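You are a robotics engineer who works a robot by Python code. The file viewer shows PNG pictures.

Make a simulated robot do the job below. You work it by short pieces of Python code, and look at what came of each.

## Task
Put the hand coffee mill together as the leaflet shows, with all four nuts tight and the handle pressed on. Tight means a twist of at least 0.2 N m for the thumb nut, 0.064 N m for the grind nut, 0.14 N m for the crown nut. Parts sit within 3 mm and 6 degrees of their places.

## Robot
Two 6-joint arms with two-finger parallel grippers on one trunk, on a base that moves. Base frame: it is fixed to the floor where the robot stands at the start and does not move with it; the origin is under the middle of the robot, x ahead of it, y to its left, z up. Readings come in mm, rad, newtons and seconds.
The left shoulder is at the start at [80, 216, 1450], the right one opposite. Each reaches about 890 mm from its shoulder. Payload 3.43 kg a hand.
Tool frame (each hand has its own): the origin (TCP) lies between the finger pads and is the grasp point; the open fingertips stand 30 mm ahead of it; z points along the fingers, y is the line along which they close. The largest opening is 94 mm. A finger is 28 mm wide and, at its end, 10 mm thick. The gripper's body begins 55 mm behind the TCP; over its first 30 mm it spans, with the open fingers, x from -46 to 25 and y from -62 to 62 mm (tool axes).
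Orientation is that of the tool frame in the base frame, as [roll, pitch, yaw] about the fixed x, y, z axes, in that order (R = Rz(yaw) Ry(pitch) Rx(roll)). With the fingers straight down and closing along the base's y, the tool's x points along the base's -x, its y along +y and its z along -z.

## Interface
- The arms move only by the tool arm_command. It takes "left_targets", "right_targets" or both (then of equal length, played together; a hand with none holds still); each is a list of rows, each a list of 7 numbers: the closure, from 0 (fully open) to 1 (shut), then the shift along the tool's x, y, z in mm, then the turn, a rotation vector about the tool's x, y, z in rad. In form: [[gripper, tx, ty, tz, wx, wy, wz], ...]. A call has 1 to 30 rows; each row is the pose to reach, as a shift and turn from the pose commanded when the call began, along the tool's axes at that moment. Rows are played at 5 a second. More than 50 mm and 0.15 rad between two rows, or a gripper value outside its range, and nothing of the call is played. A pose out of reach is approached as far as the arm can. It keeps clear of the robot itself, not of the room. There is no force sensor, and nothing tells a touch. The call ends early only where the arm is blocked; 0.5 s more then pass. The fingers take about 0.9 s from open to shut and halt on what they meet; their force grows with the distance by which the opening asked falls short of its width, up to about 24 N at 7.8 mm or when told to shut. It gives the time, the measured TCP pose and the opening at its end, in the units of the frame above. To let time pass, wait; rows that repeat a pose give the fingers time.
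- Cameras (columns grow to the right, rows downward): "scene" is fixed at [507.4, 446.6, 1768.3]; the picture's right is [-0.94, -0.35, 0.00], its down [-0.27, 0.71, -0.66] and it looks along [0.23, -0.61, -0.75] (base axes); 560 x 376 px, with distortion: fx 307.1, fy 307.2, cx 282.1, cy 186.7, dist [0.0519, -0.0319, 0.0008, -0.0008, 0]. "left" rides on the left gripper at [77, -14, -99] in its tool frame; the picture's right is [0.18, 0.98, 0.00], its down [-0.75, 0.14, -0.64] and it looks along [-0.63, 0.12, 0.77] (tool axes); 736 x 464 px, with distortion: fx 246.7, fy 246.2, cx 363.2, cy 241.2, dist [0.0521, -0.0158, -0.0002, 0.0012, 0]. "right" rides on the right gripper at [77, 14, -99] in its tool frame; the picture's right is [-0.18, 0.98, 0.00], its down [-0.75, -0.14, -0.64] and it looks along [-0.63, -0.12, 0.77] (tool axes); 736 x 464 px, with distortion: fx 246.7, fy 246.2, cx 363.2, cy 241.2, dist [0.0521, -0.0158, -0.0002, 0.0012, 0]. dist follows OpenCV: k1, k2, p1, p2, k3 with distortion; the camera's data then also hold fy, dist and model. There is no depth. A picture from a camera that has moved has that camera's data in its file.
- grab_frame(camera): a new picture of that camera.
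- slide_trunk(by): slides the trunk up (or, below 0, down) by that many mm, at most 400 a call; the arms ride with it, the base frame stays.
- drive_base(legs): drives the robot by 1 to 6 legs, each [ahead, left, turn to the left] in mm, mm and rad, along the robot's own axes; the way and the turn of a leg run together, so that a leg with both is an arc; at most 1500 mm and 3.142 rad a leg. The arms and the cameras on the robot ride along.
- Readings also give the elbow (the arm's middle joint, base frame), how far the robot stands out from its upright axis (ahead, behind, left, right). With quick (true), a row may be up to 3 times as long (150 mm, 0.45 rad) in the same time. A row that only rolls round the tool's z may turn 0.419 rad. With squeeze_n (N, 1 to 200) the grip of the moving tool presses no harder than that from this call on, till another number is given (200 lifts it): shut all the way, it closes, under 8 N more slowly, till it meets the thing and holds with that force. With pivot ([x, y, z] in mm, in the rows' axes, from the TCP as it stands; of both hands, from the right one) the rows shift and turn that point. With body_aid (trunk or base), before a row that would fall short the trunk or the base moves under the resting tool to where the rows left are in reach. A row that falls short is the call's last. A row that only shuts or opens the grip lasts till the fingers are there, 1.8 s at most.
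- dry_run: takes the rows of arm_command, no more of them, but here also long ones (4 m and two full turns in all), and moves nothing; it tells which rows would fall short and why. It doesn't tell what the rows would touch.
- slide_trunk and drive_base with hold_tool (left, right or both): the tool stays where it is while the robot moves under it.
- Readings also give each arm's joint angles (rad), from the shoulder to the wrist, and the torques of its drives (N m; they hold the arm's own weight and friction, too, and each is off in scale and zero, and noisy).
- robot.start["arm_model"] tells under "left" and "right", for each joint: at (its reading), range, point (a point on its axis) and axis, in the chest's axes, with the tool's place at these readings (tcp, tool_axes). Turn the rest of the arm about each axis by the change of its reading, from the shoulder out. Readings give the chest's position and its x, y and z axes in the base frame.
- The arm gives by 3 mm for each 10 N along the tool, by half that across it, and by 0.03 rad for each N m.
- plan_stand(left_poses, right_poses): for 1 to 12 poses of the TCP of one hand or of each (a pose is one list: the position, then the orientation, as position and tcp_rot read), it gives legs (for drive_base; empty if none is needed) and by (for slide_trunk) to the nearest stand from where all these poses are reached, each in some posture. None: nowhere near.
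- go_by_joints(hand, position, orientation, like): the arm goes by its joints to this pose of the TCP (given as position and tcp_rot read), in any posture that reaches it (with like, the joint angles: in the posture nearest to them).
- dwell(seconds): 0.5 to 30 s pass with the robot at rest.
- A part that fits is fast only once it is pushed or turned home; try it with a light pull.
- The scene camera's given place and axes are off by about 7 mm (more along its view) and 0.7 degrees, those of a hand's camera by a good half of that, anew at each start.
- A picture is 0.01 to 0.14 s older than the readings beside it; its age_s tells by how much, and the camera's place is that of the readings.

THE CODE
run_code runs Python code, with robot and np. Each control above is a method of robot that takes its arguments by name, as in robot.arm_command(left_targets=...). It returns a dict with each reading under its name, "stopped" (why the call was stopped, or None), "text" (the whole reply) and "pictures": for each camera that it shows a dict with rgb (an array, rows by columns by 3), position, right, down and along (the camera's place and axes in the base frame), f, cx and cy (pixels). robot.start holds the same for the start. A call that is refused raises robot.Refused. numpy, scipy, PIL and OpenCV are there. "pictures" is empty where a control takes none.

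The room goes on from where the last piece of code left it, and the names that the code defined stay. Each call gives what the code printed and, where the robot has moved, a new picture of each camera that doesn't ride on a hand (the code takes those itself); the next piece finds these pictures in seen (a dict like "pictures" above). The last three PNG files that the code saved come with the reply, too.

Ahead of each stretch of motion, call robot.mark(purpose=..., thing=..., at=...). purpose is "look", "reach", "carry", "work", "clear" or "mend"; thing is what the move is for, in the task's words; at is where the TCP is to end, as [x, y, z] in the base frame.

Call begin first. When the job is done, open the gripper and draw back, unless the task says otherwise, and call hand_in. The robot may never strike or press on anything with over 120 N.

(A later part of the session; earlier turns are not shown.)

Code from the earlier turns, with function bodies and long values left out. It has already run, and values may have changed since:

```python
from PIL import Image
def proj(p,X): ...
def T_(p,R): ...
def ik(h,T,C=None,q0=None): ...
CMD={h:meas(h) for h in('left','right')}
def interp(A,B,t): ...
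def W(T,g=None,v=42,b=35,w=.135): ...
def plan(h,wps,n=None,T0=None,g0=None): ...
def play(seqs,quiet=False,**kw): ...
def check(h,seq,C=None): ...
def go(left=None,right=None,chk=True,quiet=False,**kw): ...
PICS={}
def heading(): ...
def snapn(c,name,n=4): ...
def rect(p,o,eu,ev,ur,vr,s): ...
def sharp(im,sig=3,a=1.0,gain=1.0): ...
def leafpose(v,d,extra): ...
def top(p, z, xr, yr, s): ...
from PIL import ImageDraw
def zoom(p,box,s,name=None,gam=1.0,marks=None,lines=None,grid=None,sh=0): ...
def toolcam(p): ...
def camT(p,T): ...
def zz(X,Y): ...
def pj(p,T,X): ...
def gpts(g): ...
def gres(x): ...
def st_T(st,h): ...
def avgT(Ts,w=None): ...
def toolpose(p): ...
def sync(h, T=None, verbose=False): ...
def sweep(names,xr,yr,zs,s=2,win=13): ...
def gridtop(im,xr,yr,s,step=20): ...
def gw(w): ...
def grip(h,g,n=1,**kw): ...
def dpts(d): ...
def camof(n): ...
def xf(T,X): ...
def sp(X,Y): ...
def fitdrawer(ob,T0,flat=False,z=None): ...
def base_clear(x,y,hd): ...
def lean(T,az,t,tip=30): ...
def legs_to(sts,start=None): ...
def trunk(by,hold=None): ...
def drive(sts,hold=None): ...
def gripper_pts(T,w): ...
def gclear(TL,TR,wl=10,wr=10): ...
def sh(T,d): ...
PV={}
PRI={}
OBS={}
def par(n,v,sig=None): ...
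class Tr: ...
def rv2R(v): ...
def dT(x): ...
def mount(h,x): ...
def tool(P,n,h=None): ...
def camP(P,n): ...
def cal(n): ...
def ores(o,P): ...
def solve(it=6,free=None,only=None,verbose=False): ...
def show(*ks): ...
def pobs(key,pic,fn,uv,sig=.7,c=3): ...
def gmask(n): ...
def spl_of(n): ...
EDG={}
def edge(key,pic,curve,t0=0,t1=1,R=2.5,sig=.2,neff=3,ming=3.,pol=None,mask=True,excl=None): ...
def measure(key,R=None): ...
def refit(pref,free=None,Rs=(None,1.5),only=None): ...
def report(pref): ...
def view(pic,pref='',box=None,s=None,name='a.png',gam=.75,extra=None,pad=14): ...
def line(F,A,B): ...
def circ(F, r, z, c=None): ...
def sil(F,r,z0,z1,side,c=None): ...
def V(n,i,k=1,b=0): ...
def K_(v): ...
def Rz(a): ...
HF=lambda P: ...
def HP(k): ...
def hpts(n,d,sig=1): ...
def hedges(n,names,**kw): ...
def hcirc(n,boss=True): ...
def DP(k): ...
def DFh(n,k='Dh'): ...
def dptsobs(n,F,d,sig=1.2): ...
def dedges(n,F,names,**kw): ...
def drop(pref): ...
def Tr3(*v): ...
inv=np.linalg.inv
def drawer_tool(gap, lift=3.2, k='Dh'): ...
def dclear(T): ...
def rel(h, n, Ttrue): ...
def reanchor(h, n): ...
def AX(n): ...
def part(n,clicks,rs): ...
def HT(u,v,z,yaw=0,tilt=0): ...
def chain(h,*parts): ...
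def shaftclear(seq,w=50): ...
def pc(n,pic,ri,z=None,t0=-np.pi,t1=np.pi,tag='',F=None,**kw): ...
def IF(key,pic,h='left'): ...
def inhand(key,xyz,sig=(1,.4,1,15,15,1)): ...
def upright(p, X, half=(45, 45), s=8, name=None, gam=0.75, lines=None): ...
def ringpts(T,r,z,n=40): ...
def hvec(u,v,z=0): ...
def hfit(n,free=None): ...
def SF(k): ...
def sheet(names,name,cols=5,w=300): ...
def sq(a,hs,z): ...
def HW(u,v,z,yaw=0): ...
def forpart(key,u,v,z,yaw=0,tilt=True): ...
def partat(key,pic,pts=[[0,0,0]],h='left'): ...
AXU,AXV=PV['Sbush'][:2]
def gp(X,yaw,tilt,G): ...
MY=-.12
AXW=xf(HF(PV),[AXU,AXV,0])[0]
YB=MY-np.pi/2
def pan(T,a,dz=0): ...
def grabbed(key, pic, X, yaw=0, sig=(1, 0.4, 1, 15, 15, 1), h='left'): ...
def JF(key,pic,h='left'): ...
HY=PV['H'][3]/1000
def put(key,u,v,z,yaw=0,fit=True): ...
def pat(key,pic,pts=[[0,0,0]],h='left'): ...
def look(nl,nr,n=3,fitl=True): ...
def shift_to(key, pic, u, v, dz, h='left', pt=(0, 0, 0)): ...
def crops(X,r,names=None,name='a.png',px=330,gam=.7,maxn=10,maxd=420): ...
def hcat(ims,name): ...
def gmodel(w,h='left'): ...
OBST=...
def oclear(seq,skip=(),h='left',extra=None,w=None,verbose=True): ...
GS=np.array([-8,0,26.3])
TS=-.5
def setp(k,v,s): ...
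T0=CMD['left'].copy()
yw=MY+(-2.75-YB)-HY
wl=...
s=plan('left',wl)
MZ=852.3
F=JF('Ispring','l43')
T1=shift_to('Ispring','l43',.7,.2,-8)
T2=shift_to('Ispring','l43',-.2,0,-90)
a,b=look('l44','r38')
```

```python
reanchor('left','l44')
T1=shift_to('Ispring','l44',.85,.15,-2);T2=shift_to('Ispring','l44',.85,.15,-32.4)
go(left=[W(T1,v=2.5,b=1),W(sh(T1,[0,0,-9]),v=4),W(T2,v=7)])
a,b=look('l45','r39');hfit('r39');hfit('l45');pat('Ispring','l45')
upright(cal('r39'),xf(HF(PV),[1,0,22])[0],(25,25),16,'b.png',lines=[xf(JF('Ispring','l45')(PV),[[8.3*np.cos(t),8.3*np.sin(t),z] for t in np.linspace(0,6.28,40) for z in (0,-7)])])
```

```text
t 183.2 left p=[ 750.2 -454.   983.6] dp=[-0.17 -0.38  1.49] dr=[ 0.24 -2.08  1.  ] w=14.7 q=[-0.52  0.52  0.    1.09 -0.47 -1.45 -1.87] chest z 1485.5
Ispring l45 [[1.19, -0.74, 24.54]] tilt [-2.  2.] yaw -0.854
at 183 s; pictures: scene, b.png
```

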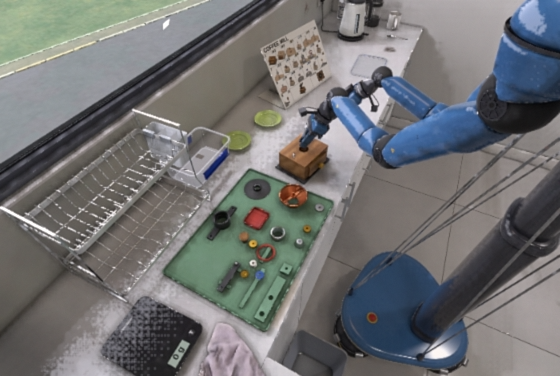

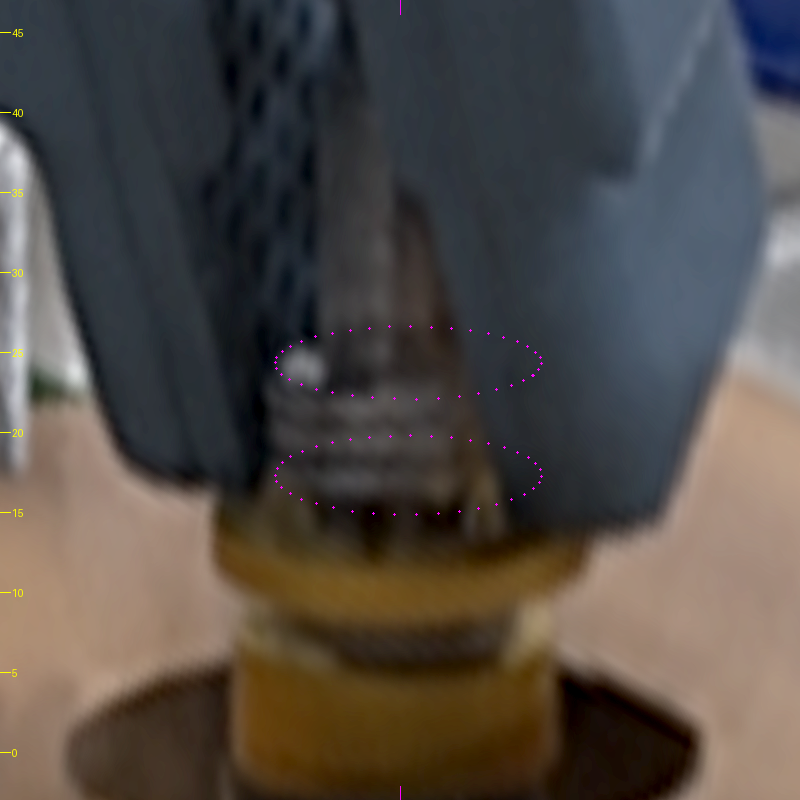

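```python
ims=[]
for n in ('r23','r16','l32','l41','l42'):
    tool(PV,n);q=cal(n);L=[proj(q,xf(AX('Pcone')(PV),[[r*np.cos(t),r*np.sin(t),z] for t in np.linspace(0,6.28,50)])) for r,z in ((10,0),(15,-16),(15,-20))]
    al=np.vstack(L);w=np.ptp(al,axis=0).max()+12;c=al.mean(0);ims.append(zoom(PICS[n],(*(c-w/2),*(c+w/2)),340/w,None,gam=.7,lines=L,sh=.5))
hcat(ims,'a.png')
hcat([upright(cal(n),PV['Pcone']-[0,0,10],(24,24),14) for n in ('r23','r14')],'b.png')
```

```text
at 183 s; pictures: a.png, b.png
```

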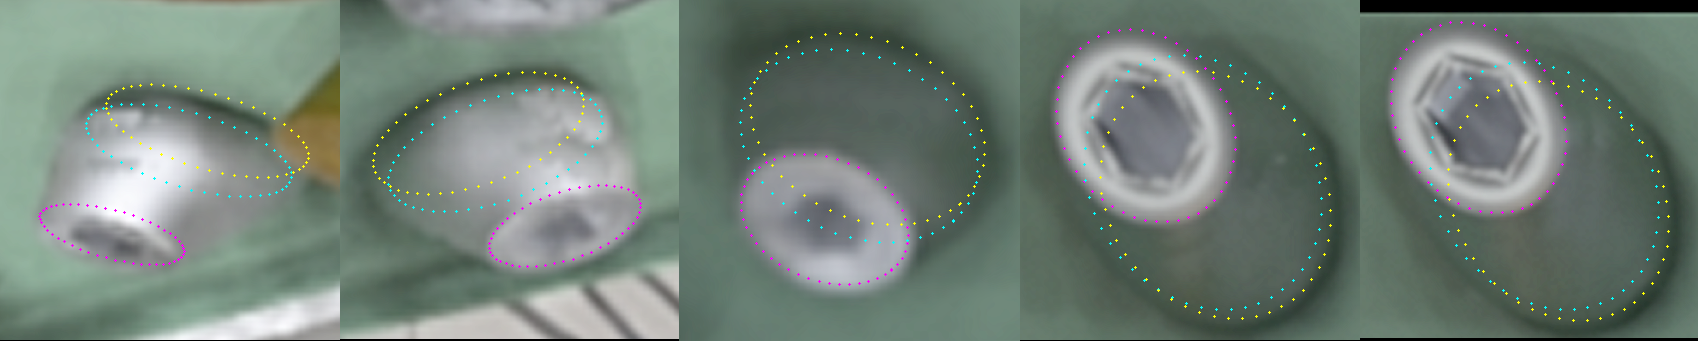

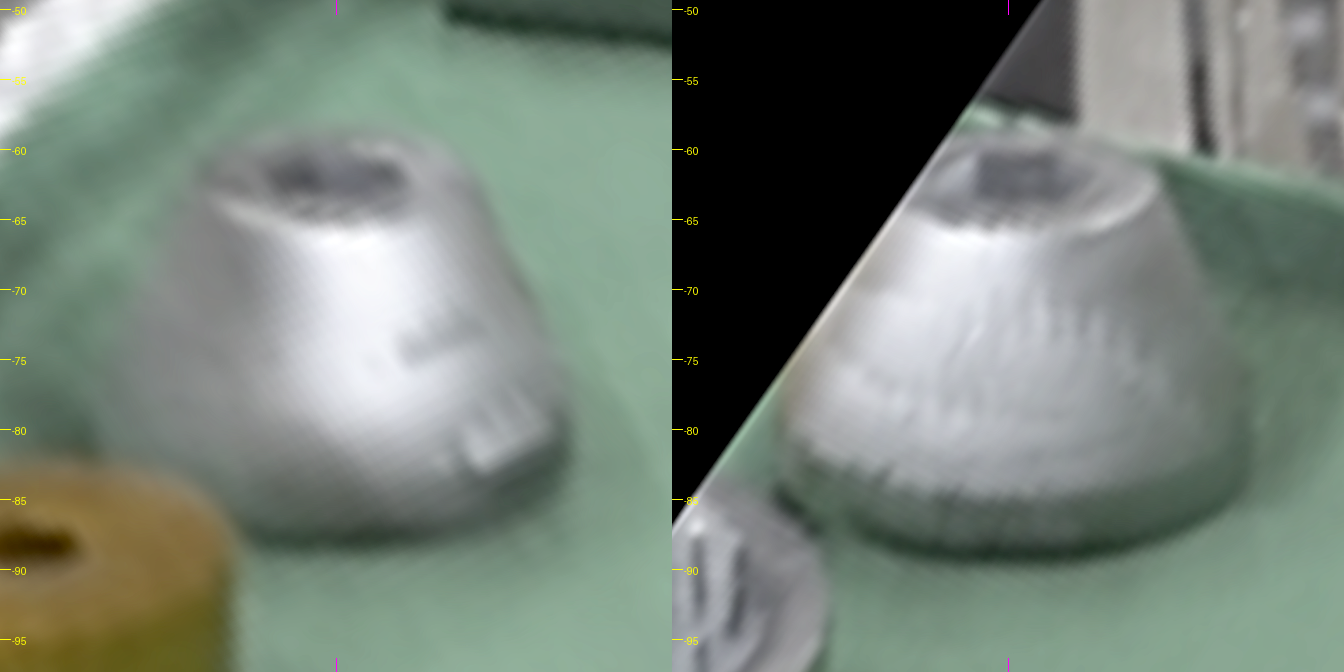

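```python
OBST.pop('spring');OBST['cone']=(646.7,-76.3,17,872.6)
GC=np.array([-11.8,0,31.0]);YC=-1.5
Xcb=np.array([646.7,-76.3,MZ]);Tc=gp(Xcb,YC,TS,GC);Th=sh(Tc,[0,0,30])
reanchor('left','l45');T0=sh(CMD['left'],[0,0,-1.5]);Tb=T0@Tr3(0,0,-85)
wl=[W(Tb,v=25,b=20),W(gp([680,-330,1000],-2.35,-.5,GS),g=gw(40),b=70),W(sh(Th,[0,-10,30]),g=gw(46),b=25),W(Th,g=gw(46),v=18)]
s=[(T0,gw(27))]*2;s+=plan('left',wl,T0=T0,g0=gw(27));print(check('left',s),ik('left',Tc,q0=[.1,.2,0,1.3,-.4,-1.6,-1.3]));oclear(s);oclear([(Tc,gw(44))])
robot.mark(purpose='reach',thing='cone burr',at=[float(x) for x in Tc[:3,3]])
assert check('left',s)[0]<1
play({'left':s})
a=snapn('left','l46',3);b=snapn('right','r40',4);hfit('r40');tool(PV,'l46')
zoom(a,(0,0,736,464),1.6,'a.png')
upright(cal('r40'),xf(HF(PV),[1,0,28])[0],(20,32),16,'b.png')
crops(PV['Pcone']-[0,0,3],20,names=['l46'],name='c.png',px=700)
```

```text
(np.float64(2.9532080067440938e-12), 0, array([ 0.08, -0.  ,  0.  ,  1.6 , -0.48, -1.75, -1.3 ])) (array([ 0.08,  0.01,  0.  ,  1.49, -0.47, -1.66, -1.25]), np.float64(5.047666033325402e-13))
18 rows {'shaft': (7.2, 0), 'cone': (11.3, 17), 'housing': (14.8, 0), 'ring': (23.5, 17)}
1 rows {'cone': (5.0, 0), 'ring': (11.6, 0)}
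t 187.3 left p=[648.6 -78.  911.8] dp=[ 1.58  2.8  -3.36] dr=[-2.03  0.38 -3.31] w=46.0 q=[ 0.09 -0.    0.    1.59 -0.48 -1.74 -1.3 ] chest z 1485.5
at 187 s; pictures: scene, a.png, b.png, c.png
```

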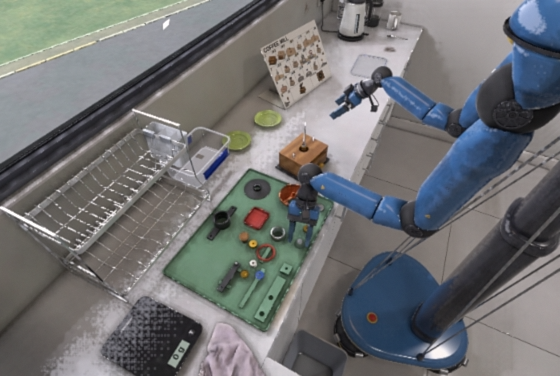

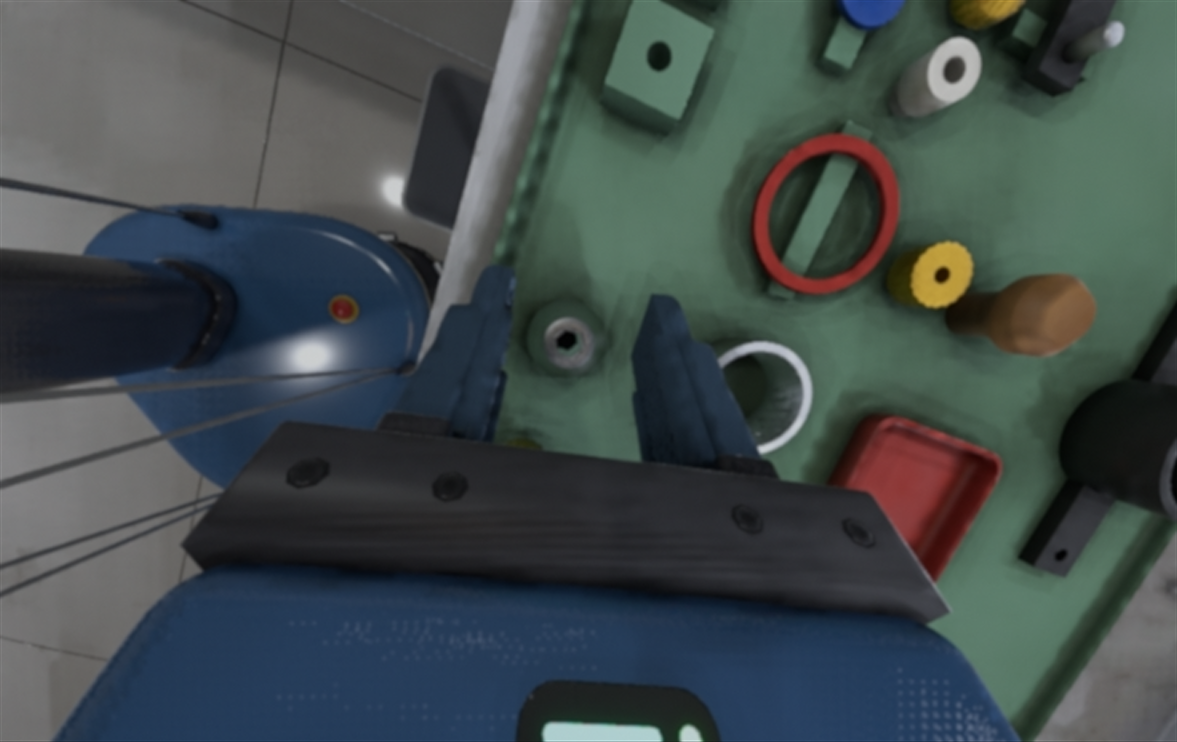

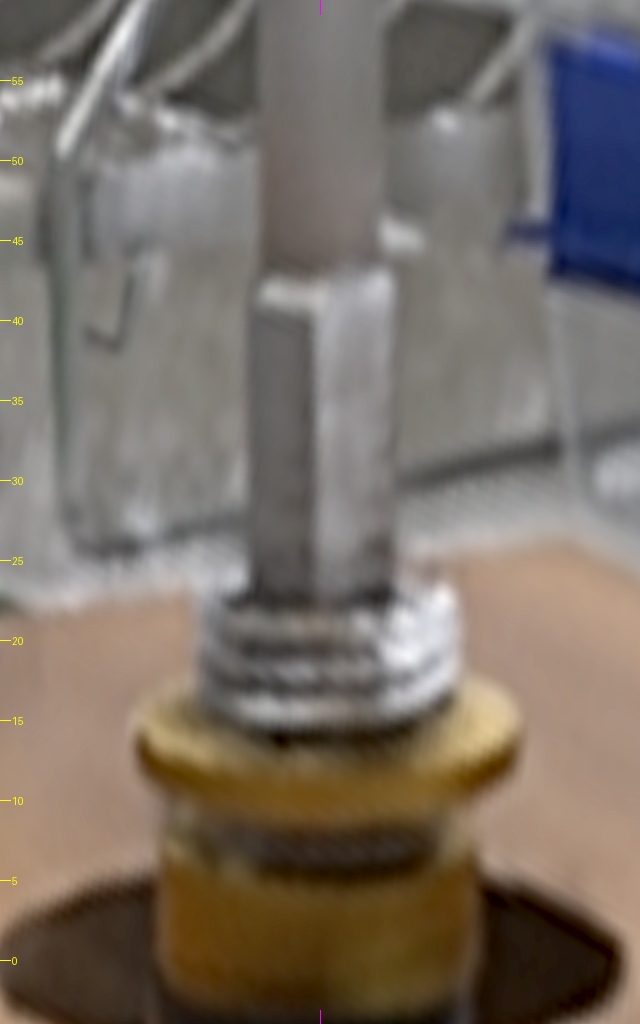

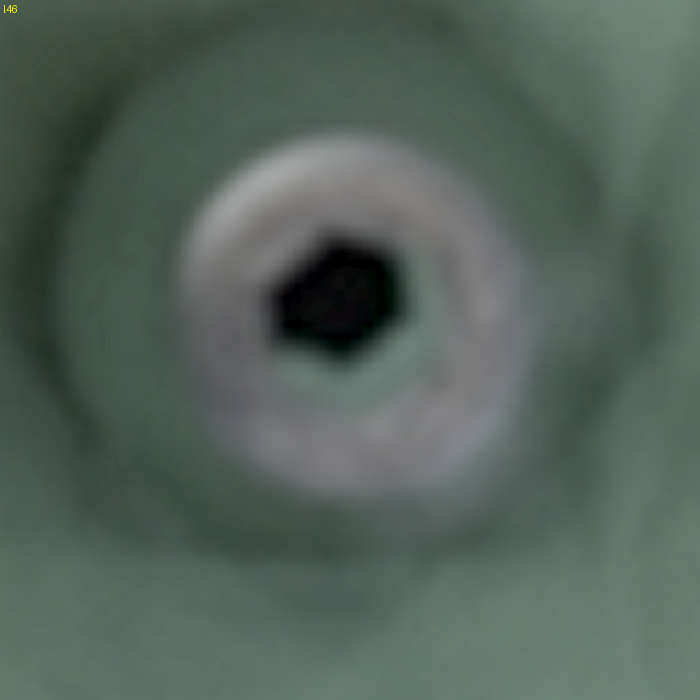

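```python
setp('Pcone',[646.7,-76.3,872.5],[2,2,.6]);setp('Rcone',[9.8,5],[1,2]);setp('Rgasket',[29,24.3],[2,2]);setp('Pgasket',[737,-4.8,862],[3,3,3]);setp('Pwhite',[759.7,50,874.5],[3,3,3]);setp('Rwhite',[10,4.3],[2,2]);setp('RnutA',[12.5,3],[1,1]);setp('PnutA',[789.8,-15.9,871],[3,3,3])
for k in [k for k in list(EDG) if k.startswith(('C_ring_r','C_spring','C_cone_l38'))]: EDG.pop(k);OBS.pop(k,None)
pc('cone','l46',0,R=3,mask=False)
pc('ring','l46',0,R=3,t0=1.2,t1=5.1);pc('ring','l46',1,R=3,t0=-1.5,t1=1.5)
pc('gasket','l46',0,R=3,t0=1.5,t1=4.8);pc('gasket','l46',1,R=3,t0=-1.5,t1=1.5)
pc('nutA','l46',0,R=3,t0=1.5,t1=4.8);pc('nutA','l46',1,R=2)
for n in ('l46','l31','l32'): pc('white',n,0,R=3,t0=1.5,t1=4.8);pc('white',n,1,R=2.5,t0=-1.6,t1=1.6)
for n in ('l26','l27','r19'):
    tool(PV,n);pc('gasket',n,0,R=3,t0=1.5,t1=4.8);pc('gasket',n,1,R=3,t0=-1.5,t1=1.5);pc('white',n,0,R=2.5,t0=1.5,t1=4.8)
pc('nutA','r19',0,R=3,t0=1.5,t1=4.8);pc('nutA','l26',0,R=3,t0=1.5,t1=4.8)
fr=[p+n for p in 'PR' for n in ('cone','ring','gasket','nutA','white','nutB','brass')]+['d_l46l','d_l41l','d_l42l','d_l31l','d_l32l','d_l26l','d_l27l','d_r19r','d_l36l']
refit(('C_cone','C_ring','C_gasket','C_nutA','C_white'),free=fr,Rs=(None,2,1.5))
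show(*fr)
for n in ('cone','ring','gasket','nutA','white'): report('C_'+n)
view('l46','C_',name='a.png')
im=top(cal('l46'),MZ,(634,659),(-89,-64),28);I=Image.fromarray((255*(sharp(im,14,.5)/255)**.6).astype(np.uint8));d=ImageDraw.Draw(I)
for k in range(6):
    x,y=PV['Pcone'][:2]+5.66*np.array([np.cos(MY+k*np.pi/3),np.sin(MY+k*np.pi/3)]);X,Y=(-64-y)*28,(659-x)*28;d.ellipse([X-3,Y-3,X+3,Y+3],fill=(255,0,255))
I.save('b.png')
```

```text
Pcone [646.47 -75.49 872.54] +- [0.1  0.14 0.17]
Pring [726.54 -82.1  875.5 ] +- [0.09 0.14 0.16]
Pgasket [738.79  -4.   862.64] +- [0.16 0.12 0.21]
PnutA [789.9  -16.09 869.53] +- [0.2  0.13 0.22]
Pwhite [760.03  49.46 872.95] +- [0.18 0.1  0.21]
PnutB [ 638.76 -136.16  869.82] +- [0.1  0.13 0.16]
Pbrass [739.49 163.86 861.63] +- [0.05 0.05 0.1 ]
Rcone [10.08  5.  ] +- [0.05 2.  ]
Rring [24.04 20.4 ] +- [0.05 0.04]
Rgasket [30.16 24.38] +- [0.08 0.06]
RnutA [12.88  3.03] +- [0.07 0.06]
Rwhite [10.15  3.99] +- [0.07 0.06]
RnutB [12.61  3.07] +- [0.05 0.05]
Rbrass [12.09  5.68] +- [0.03 0.03]
d_l46l [-1.2   0.3  -0.05 -2.4   2.14  3.93] +- [0.19 0.14 0.24 1.22 1.23 1.05]
d_l41l [-0.99  1.25 -0.4  -0.16  0.66 -2.05] +- [0.14 0.12 0.22 1.4  1.41 0.94]
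d_l42l [-1.    1.01 -0.7   0.15  0.75 -1.46] +- [0.12 0.12 0.21 1.4  1.39 0.91]
d_l31l [ 0.29  0.66 -0.22 -0.24  0.58  1.28] +- [0.19 0.22 0.18 1.13 1.29 0.75]
d_l32l [-0.    0.35  0.   -0.69  1.01  1.38] +- [0.17 0.19 0.17 1.08 1.26 0.71]
d_l26l [-0.23 -0.06 -0.47  0.48  0.32  1.24] +- [0.15 0.1  0.26 1.05 1.34 0.81]
d_l27l [-0.26  0.37 -0.36  0.1   0.34  1.63] +- [0.17 0.07 0.26 1.13 1.36 0.87]
d_r19r [ 0.11 -0.03  0.25 -0.28  1.14 -1.19] +- [0.24 0.13 0.19 1.12 1.33 1.08]
d_l36l [-0.5   0.92 -0.15 -0.3  -0.18 -0.13] +- [0.29 0.12 0.44 1.49 1.49 1.5 ]
C_cone_l41_0:24 +0.28/0.78 | C_cone_l31_0:10 -0.10/0.24 | C_cone_l32_0:42 -0.17/0.23 | C_cone_l42_0:23 +0.08/0.63 | C_cone_l46_0:49 -0.04/0.47
C_ring_l41_0:50 +0.06/0.42 | C_ring_l41_1:49 +0.09/0.39 | C_ring_l38_0:39 +0.10/0.41 | C_ring_l38_1:41 +0.06/0.36 | C_ring_l42_0:37 -0.02/0.34 | C_ring_l42_1:49 +0.06/0.33 | C_ring_l46_0:29 -0.51/0.27 | C_ring_l46_1:14 -0.17/0.25
C_gasket_l46_0:50 -0.05/0.18 | C_gasket_l46_1:50 -0.05/0.15 | C_gasket_l26_0:34 +0.08/0.18 | C_gasket_l26_1:47 +0.10/0.19 | C_gasket_l27_0:36 +0.02/0.18 | C_gasket_l27_1:34 -0.04/0.22 | C_gasket_r19_0:50 -0.04/0.16 | C_gasket_r19_1:44 -0.03/0.12
C_nutA_l46_0:43 -0.02/0.19 | C_nutA_l46_1:19 -0.00/0.04 | C_nutA_r19_0:29 -0.00/0.28
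C_white_l46_0:40 -0.04/0.10 | C_white_l46_1:15 -0.12/0.06 | C_white_l31_0:10 -0.03/0.06 | C_white_l31_1:4 +0.16/0.06 | C_white_l32_0:21 +0.02/0.05 | C_white_l32_1:8 +0.11/0.08 | C_white_l26_0:4 +0.02/0.11 | C_white_r19_0:8 +0.11/0.13
at 187 s; pictures: a.png, b.png
```

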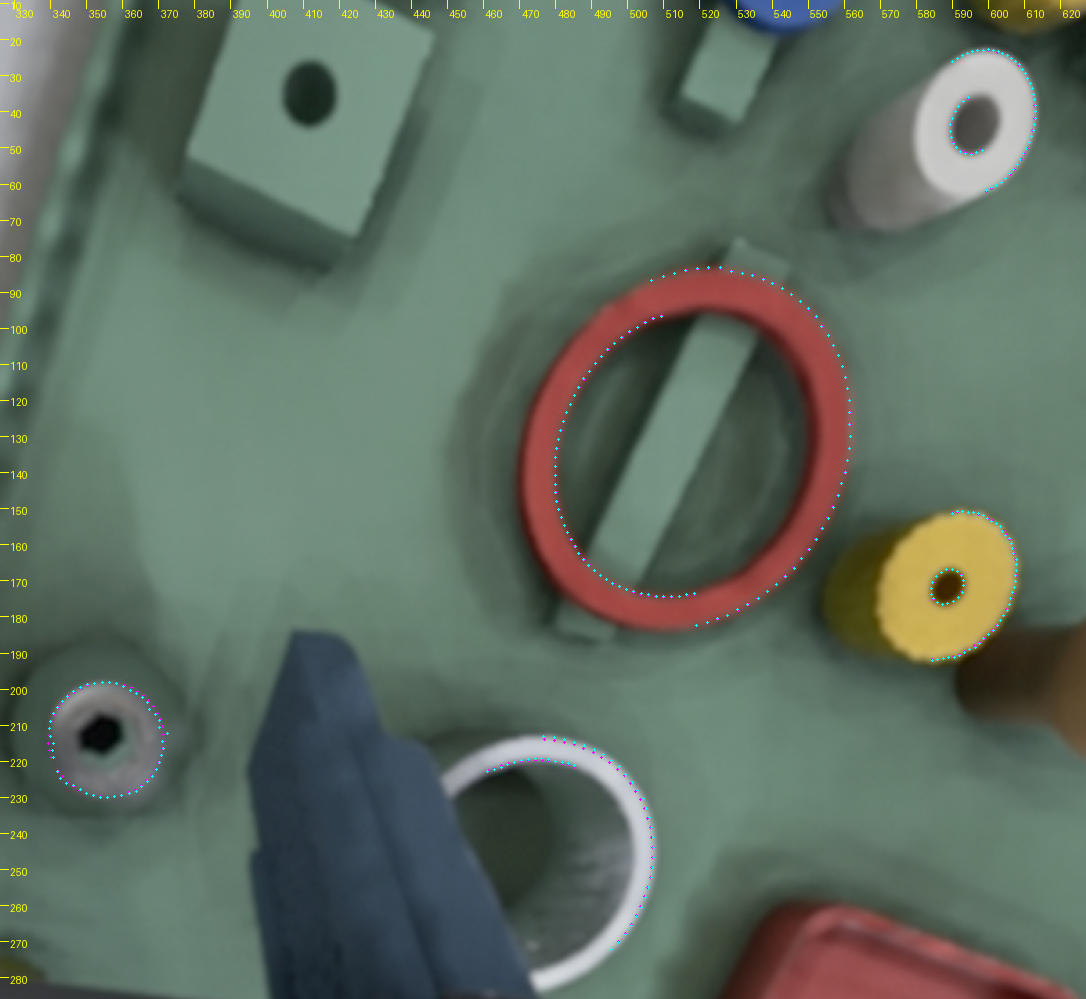

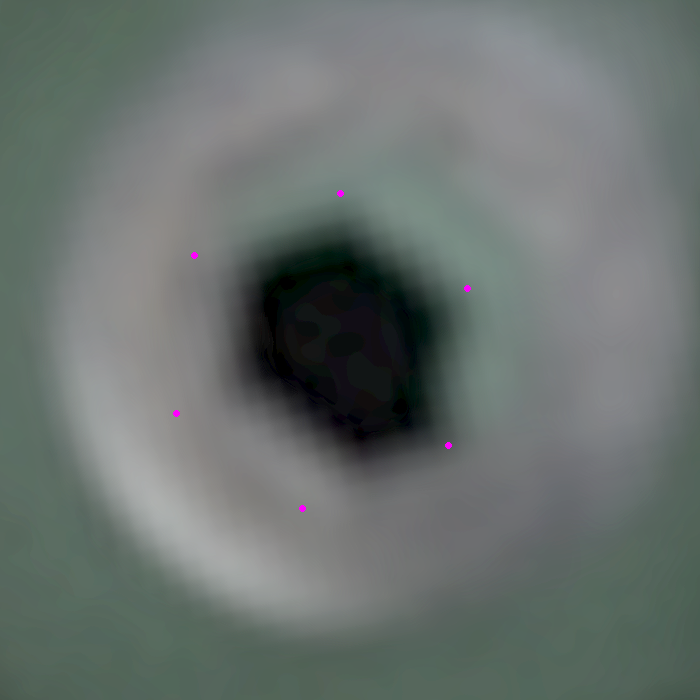

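```python
reanchor('left','l46')
Xcb=np.r_[PV['Pcone'][:2],851.4];Tc=gp(Xcb,YC,TS,GC)
play({'left':chain('left',[W(sh(Tc,[0,0,7]),g=gw(45),v=13,b=3),W(Tc,g=gw(43),v=5)],(1.0,1))})
a=snapn('left','l47',3);tool(PV,'l47')
pc('gasket','l47',0,R=4,t0=1.5,t1=4.8);pc('gasket','l47',1,R=4,t0=-1.5,t1=1.5);pc('nutA','l47',0,R=4,t0=1.5,t1=4.8);pc('ring','l47',0,R=4,t0=1.2,t1=5.1)
refit(('C_gasket_l47','C_nutA_l47','C_ring_l47'),free=['d_l47l'],Rs=(None,2,1.5));show('d_l47l');report('C_gasket_l47')
print(xf(inv(tool(PV,'l47')),[np.r_[PV['Pcone'][:2],852.5],PV['Pcone']]))
zoom(a,(300,150,420,270),7,'a.png',gam=.6,lines=[proj(cal('l47'),xf(AX('Pcone')(PV),[[r*np.cos(t),r*np.sin(t),z] for t in np.linspace(0,6.28,50)])) for r,z in ((10,0),(17,-16))])
```

```text
t 189.4 left p=[646.6 -81.8 888.3] dp=[-0.19 -1.81  4.04] dr=[-1.83 -2.42  3.17] w=32.6 q=[ 0.08  0.    0.    1.51 -0.47 -1.67 -1.25] chest z 1485.5
d_l47l [-0.83  0.24  0.16 -1.75  3.    2.92] +- [0.15 0.14 0.19 1.05 1.14 0.99]
C_gasket_l47_0:50 -0.02/0.15 | C_gasket_l47_1:50 -0.20/0.18
[[-10.93   0.48  32.81]
 [ -1.28   0.5   15.24]]
at 189 s; pictures: scene, a.png
```

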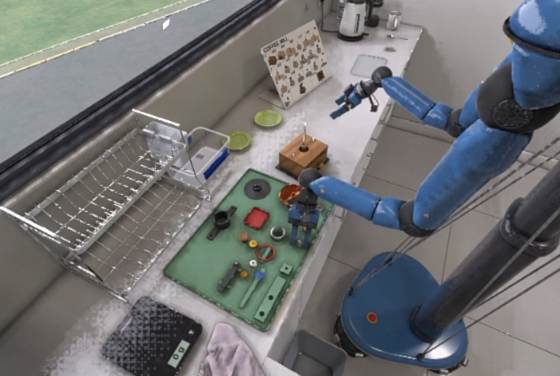

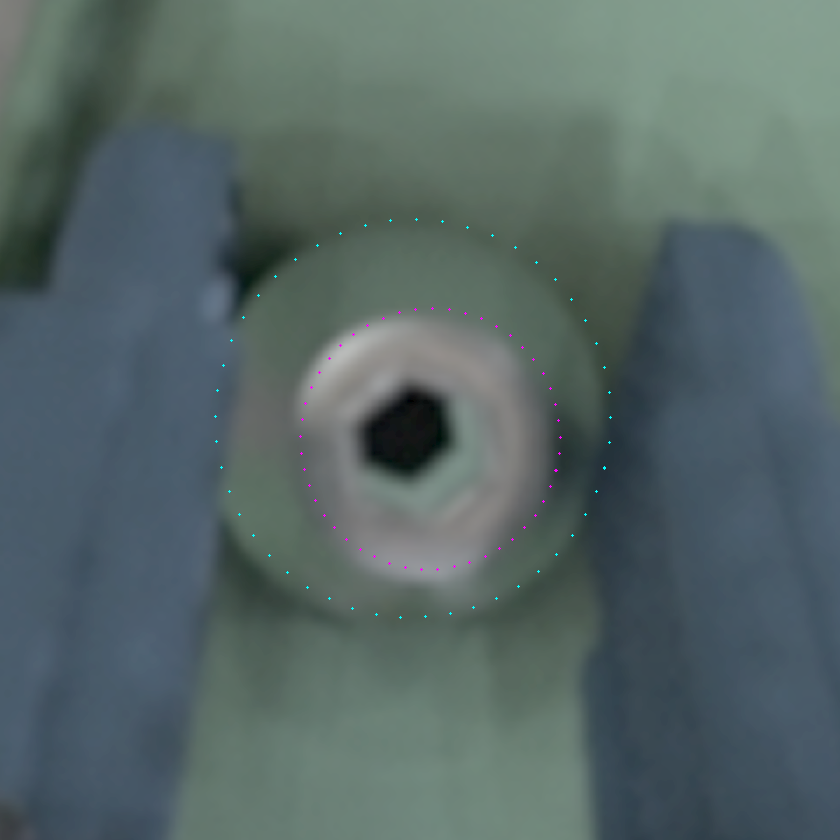

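```python
grabbed('Icone','l47',xf(tool(PV,'l47'),[-1.6,0,15.2])[0],MY,sig=(.7,.5,1,30,30,1))
reanchor('left','l47');T0=CMD['left'].copy()
yw=-np.pi/3-.04
wl=[W(sh(T0,[0,0,45]),v=14,b=20),W(gp([720,-280,1045],-2.2,TS,GC),b=70),W(put('Icone',AXU,AXV+45,166,yw+.05),b=20),W(put('Icone',AXU,AXV,165,yw),b=6,v=25),W(put('Icone',AXU,AXV,155,yw),v=7)]
s=plan('left',wl);print(len(s),check('left',s));OBST.pop('cone');oclear(s,w=33)
robot.mark(purpose='carry',thing='cone burr',at=[float(x) for x in put('Icone',AXU,AXV,42.5,yw)[:3,3]])
go(left=wl)
a,b=look('l48','r41');hfit('r41');hfit('l48');pat('Icone','l48')
def rings(F,rz,n=50): return [xf(F(PV),[[r*np.cos(t),r*np.sin(t),z] for t in np.linspace(0,6.28,n)]) for r,z in rz]
F=JF('Icone','l48');L=rings(F,((10,0),(17,-16),(17,-20)))
zoom(a,(310,160,410,260),8,'a.png',gam=.7,lines=[proj(cal('l48'),l) for l in L[:2]])
upright(cal('r41'),xf(HF(PV),[1,0,138])[0],(28,25),15,'b.png',lines=L)
```

```text
18 (np.float64(5.254342122142157e-13), 0, array([-0.51,  0.54,  0.  ,  1.43, -0.47, -1.75, -2.08]))
18 rows {'shaft': (14.5, 17), 'ring': (17.9, 0)}
t 194.0 left p=[ 753.  -451.2 1104.3] dp=[2.35 2.05 0.31] dr=[-1.96 -1.35 11.77] w=32.6 q=[-0.51  0.55  0.    1.42 -0.47 -1.75 -2.07] chest z 1485.5
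Icone l48 [[3.77, 2.9, 155.44]] tilt [-2.  2.] yaw -1.075
at 194 s; pictures: scene, a.png, b.png
```

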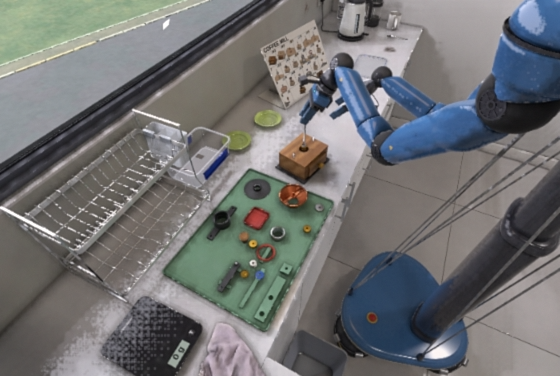

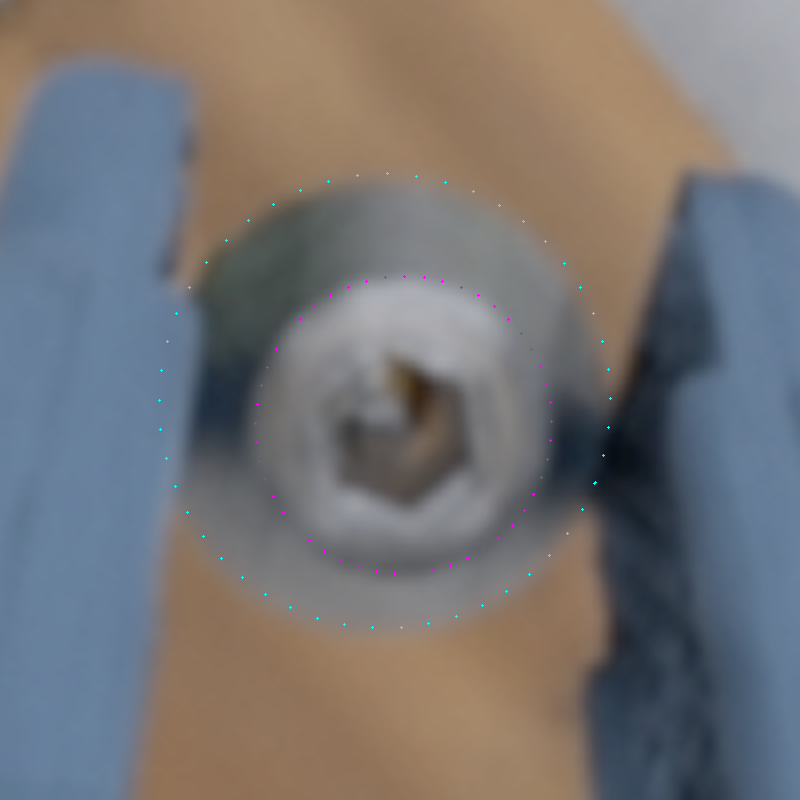

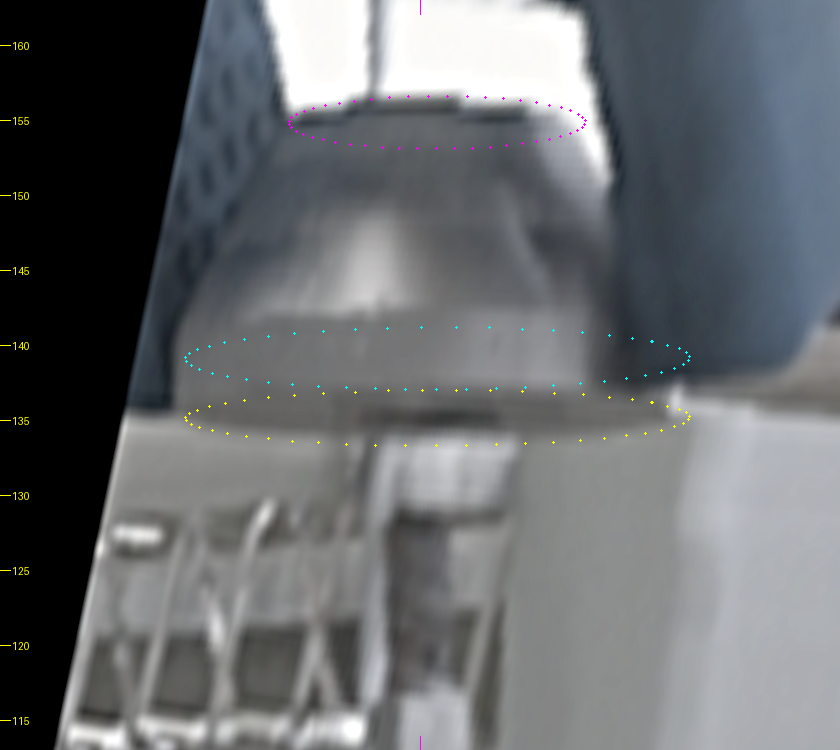

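```python
setp('Bcone',[17,-15,-20],[.5,1,.5])
pc('cone','l48',0,F=F,R=2,mask=False,t0=-.5,t1=3.6)
edge('Cb_l48','l48',circ(F,V('Bcone',0),V('Bcone',1)),-np.pi,np.pi,R=2,mask=False)
edge('Cb_r41_s','r41',sil(F,V('Bcone',0),K_(-19.5),K_(-15.5),-1),R=3,mask=False)
edge('Cb_r41_b','r41',circ(F,V('Bcone',0),V('Bcone',2)),2.2,4.0,R=2,mask=False)
refit(('C_cone_l48','Cb_'),free=['Icone','Bcone']);show('Icone','Bcone');report('Cb_');report('C_cone_l48');pat('Icone','l48',[[0,0,0],[0,0,-20]])
reanchor('left','l48')
T1=shift_to('Icone','l48',1.2,.4,-3,pt=(0,0,-20));T2=shift_to('Icone','l48',1.2,.3,-86,pt=(0,0,-20))
go(left=[W(T1,v=2.5,b=1),W(sh(T1,[0,0,-32]),v=6),W(T2,v=13)])
a,b=look('l49','r42');hfit('r42');hfit('l49');pat('Icone','l49',[[0,0,0],[0,0,-20]])
F=JF('Icone','l49');L=rings(F,((10,0),(17,-15),(17,-20)))
zoom(a,(310,160,430,290),7,'a.png',gam=.7,lines=[proj(cal('l49'),l) for l in L[:2]])
upright(cal('r42'),xf(HF(PV),[1,0,48])[0],(28,28),15,'b.png',lines=L)
```

```text
Icone [-0.28 -0.52  0.33  0.5   6.26 -0.  ] +- [0.09 0.08 0.4  6.67 8.66 1.  ]
Bcone [ 17.13 -15.27 -19.87] +- [0.1  0.87 0.41]
Cb_l48:43 +0.19/0.36 | Cb_r41_s:6 +0.06/0.05 | Cb_r41_b:38 +0.02/0.18
C_cone_l48_0:45 -0.00/0.26
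Icone l48 [[3.18, 2.89, 155.77], [3.16, 2.97, 135.77]] tilt [ 1. -4.] yaw -1.075
t 197.0 left p=[ 749.1 -453.2 1020.4] dp=[-2.32  0.17  1.97] dr=[ 2.52  1.34 -6.55] w=32.6 q=[-0.52  0.5   0.    1.23 -0.47 -1.54 -1.97] chest z 1485.5
Icone l49 [[0.53, -0.34, 71.55], [0.48, -0.22, 51.55]] tilt [ 2. -6.] yaw -1.082
at 197 s; pictures: scene, a.png, b.png
```

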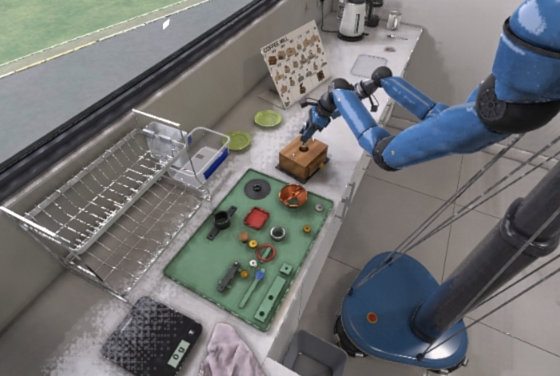

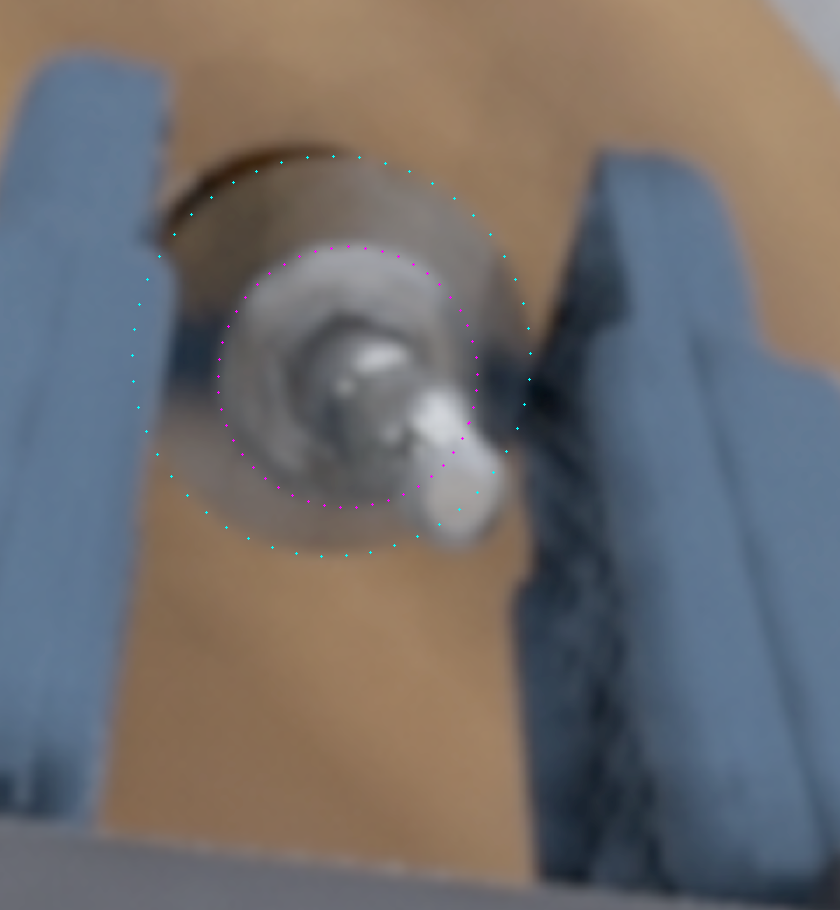

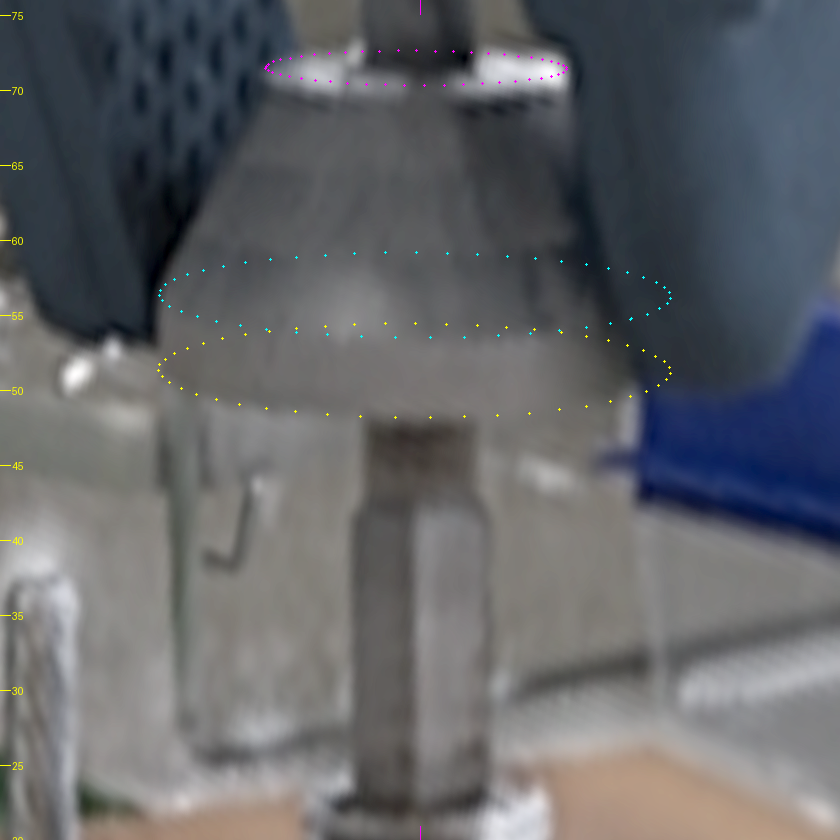

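```python
reanchor('left','l49')
def spin(T,a,c): 
    R=Rz(a)[:3,:3];c=np.array(c,float);return T_(c+R@(T[:3,3]-c),R@T[:3,:3])
T1=shift_to('Icone','l49',.95,.05,-6,pt=(0,0,-20));T2=spin(shift_to('Icone','l49',.95,.05,-30.8,pt=(0,0,-20)),.03,AXW)
go(left=[W(T1,v=4,b=1),W(sh(T1,[0,0,-7]),v=3),W(T2,v=5)])
a,b=look('l50','r43');hfit('r43');hfit('l50');pat('Icone','l50',[[0,0,0],[0,0,-20]])
F=JF('Icone','l50');L=rings(F,((10,0),(17,-15),(17,-20)))
zoom(a,(310,160,470,330),5,'a.png',gam=.7,lines=[proj(cal('l50'),l) for l in L[:2]])
upright(cal('r43'),xf(HF(PV),[1,0,25])[0],(28,28),15,'b.png',lines=L)
```

```text
t 199.1 left p=[ 750.4 -452.4  992.5] dp=[-0.78  1.32  3.09] dr=[-0.76 -3.93  0.07] w=32.6 q=[-0.52  0.52  0.    1.12 -0.47 -1.47 -1.89] chest z 1485.5
Icone l50 [[0.85, -0.21, 43.83], [0.85, -0.08, 23.83]] tilt [ 0. -7.] yaw -1.05
at 199 s; pictures: scene, a.png, b.png
```

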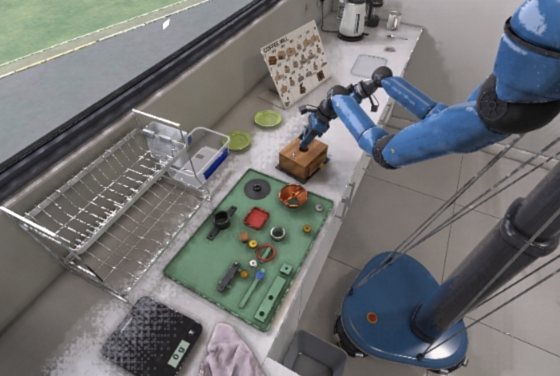

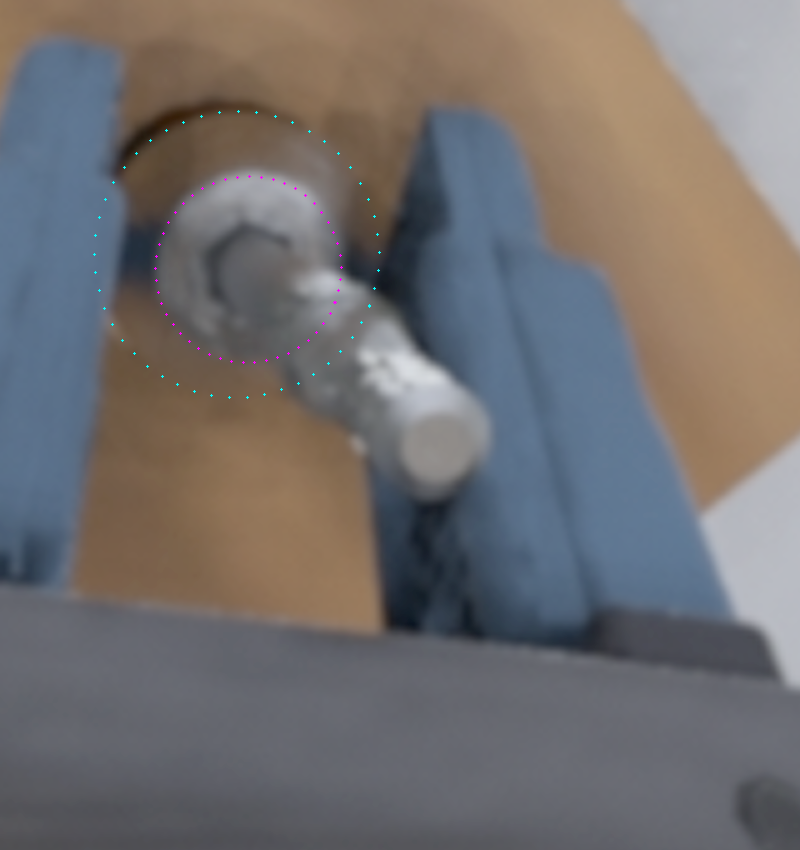

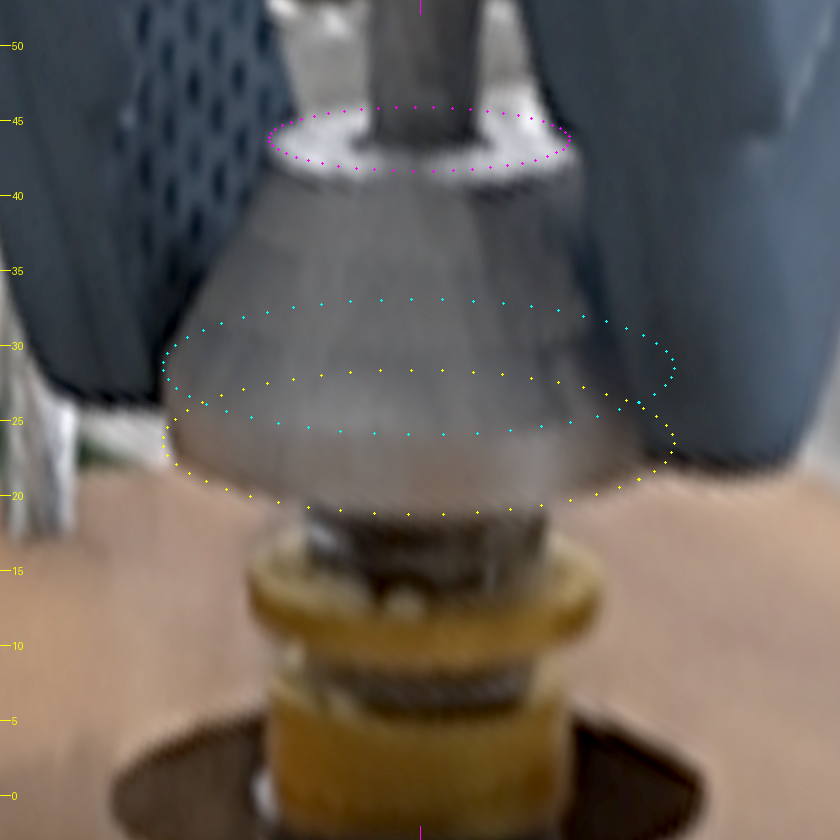

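```python
crops(PV['Pcarrier']-[0,0,22],78,names=['l33','l41','l46','r12','l5'],name='a.png',px=345,gam=.5)
crops(xf(HF(PV),[0,62,12])[0],16,names=['l28','l30','l34','l44','l49','r40'],name='b.png',px=330)
crops(xf(HF(PV),[0,-62,12])[0],16,names=['l28','l30','l33','r28','r40'],name='c.png',px=330)
```

```text
at 199 s; pictures: a.png, b.png, c.png
```

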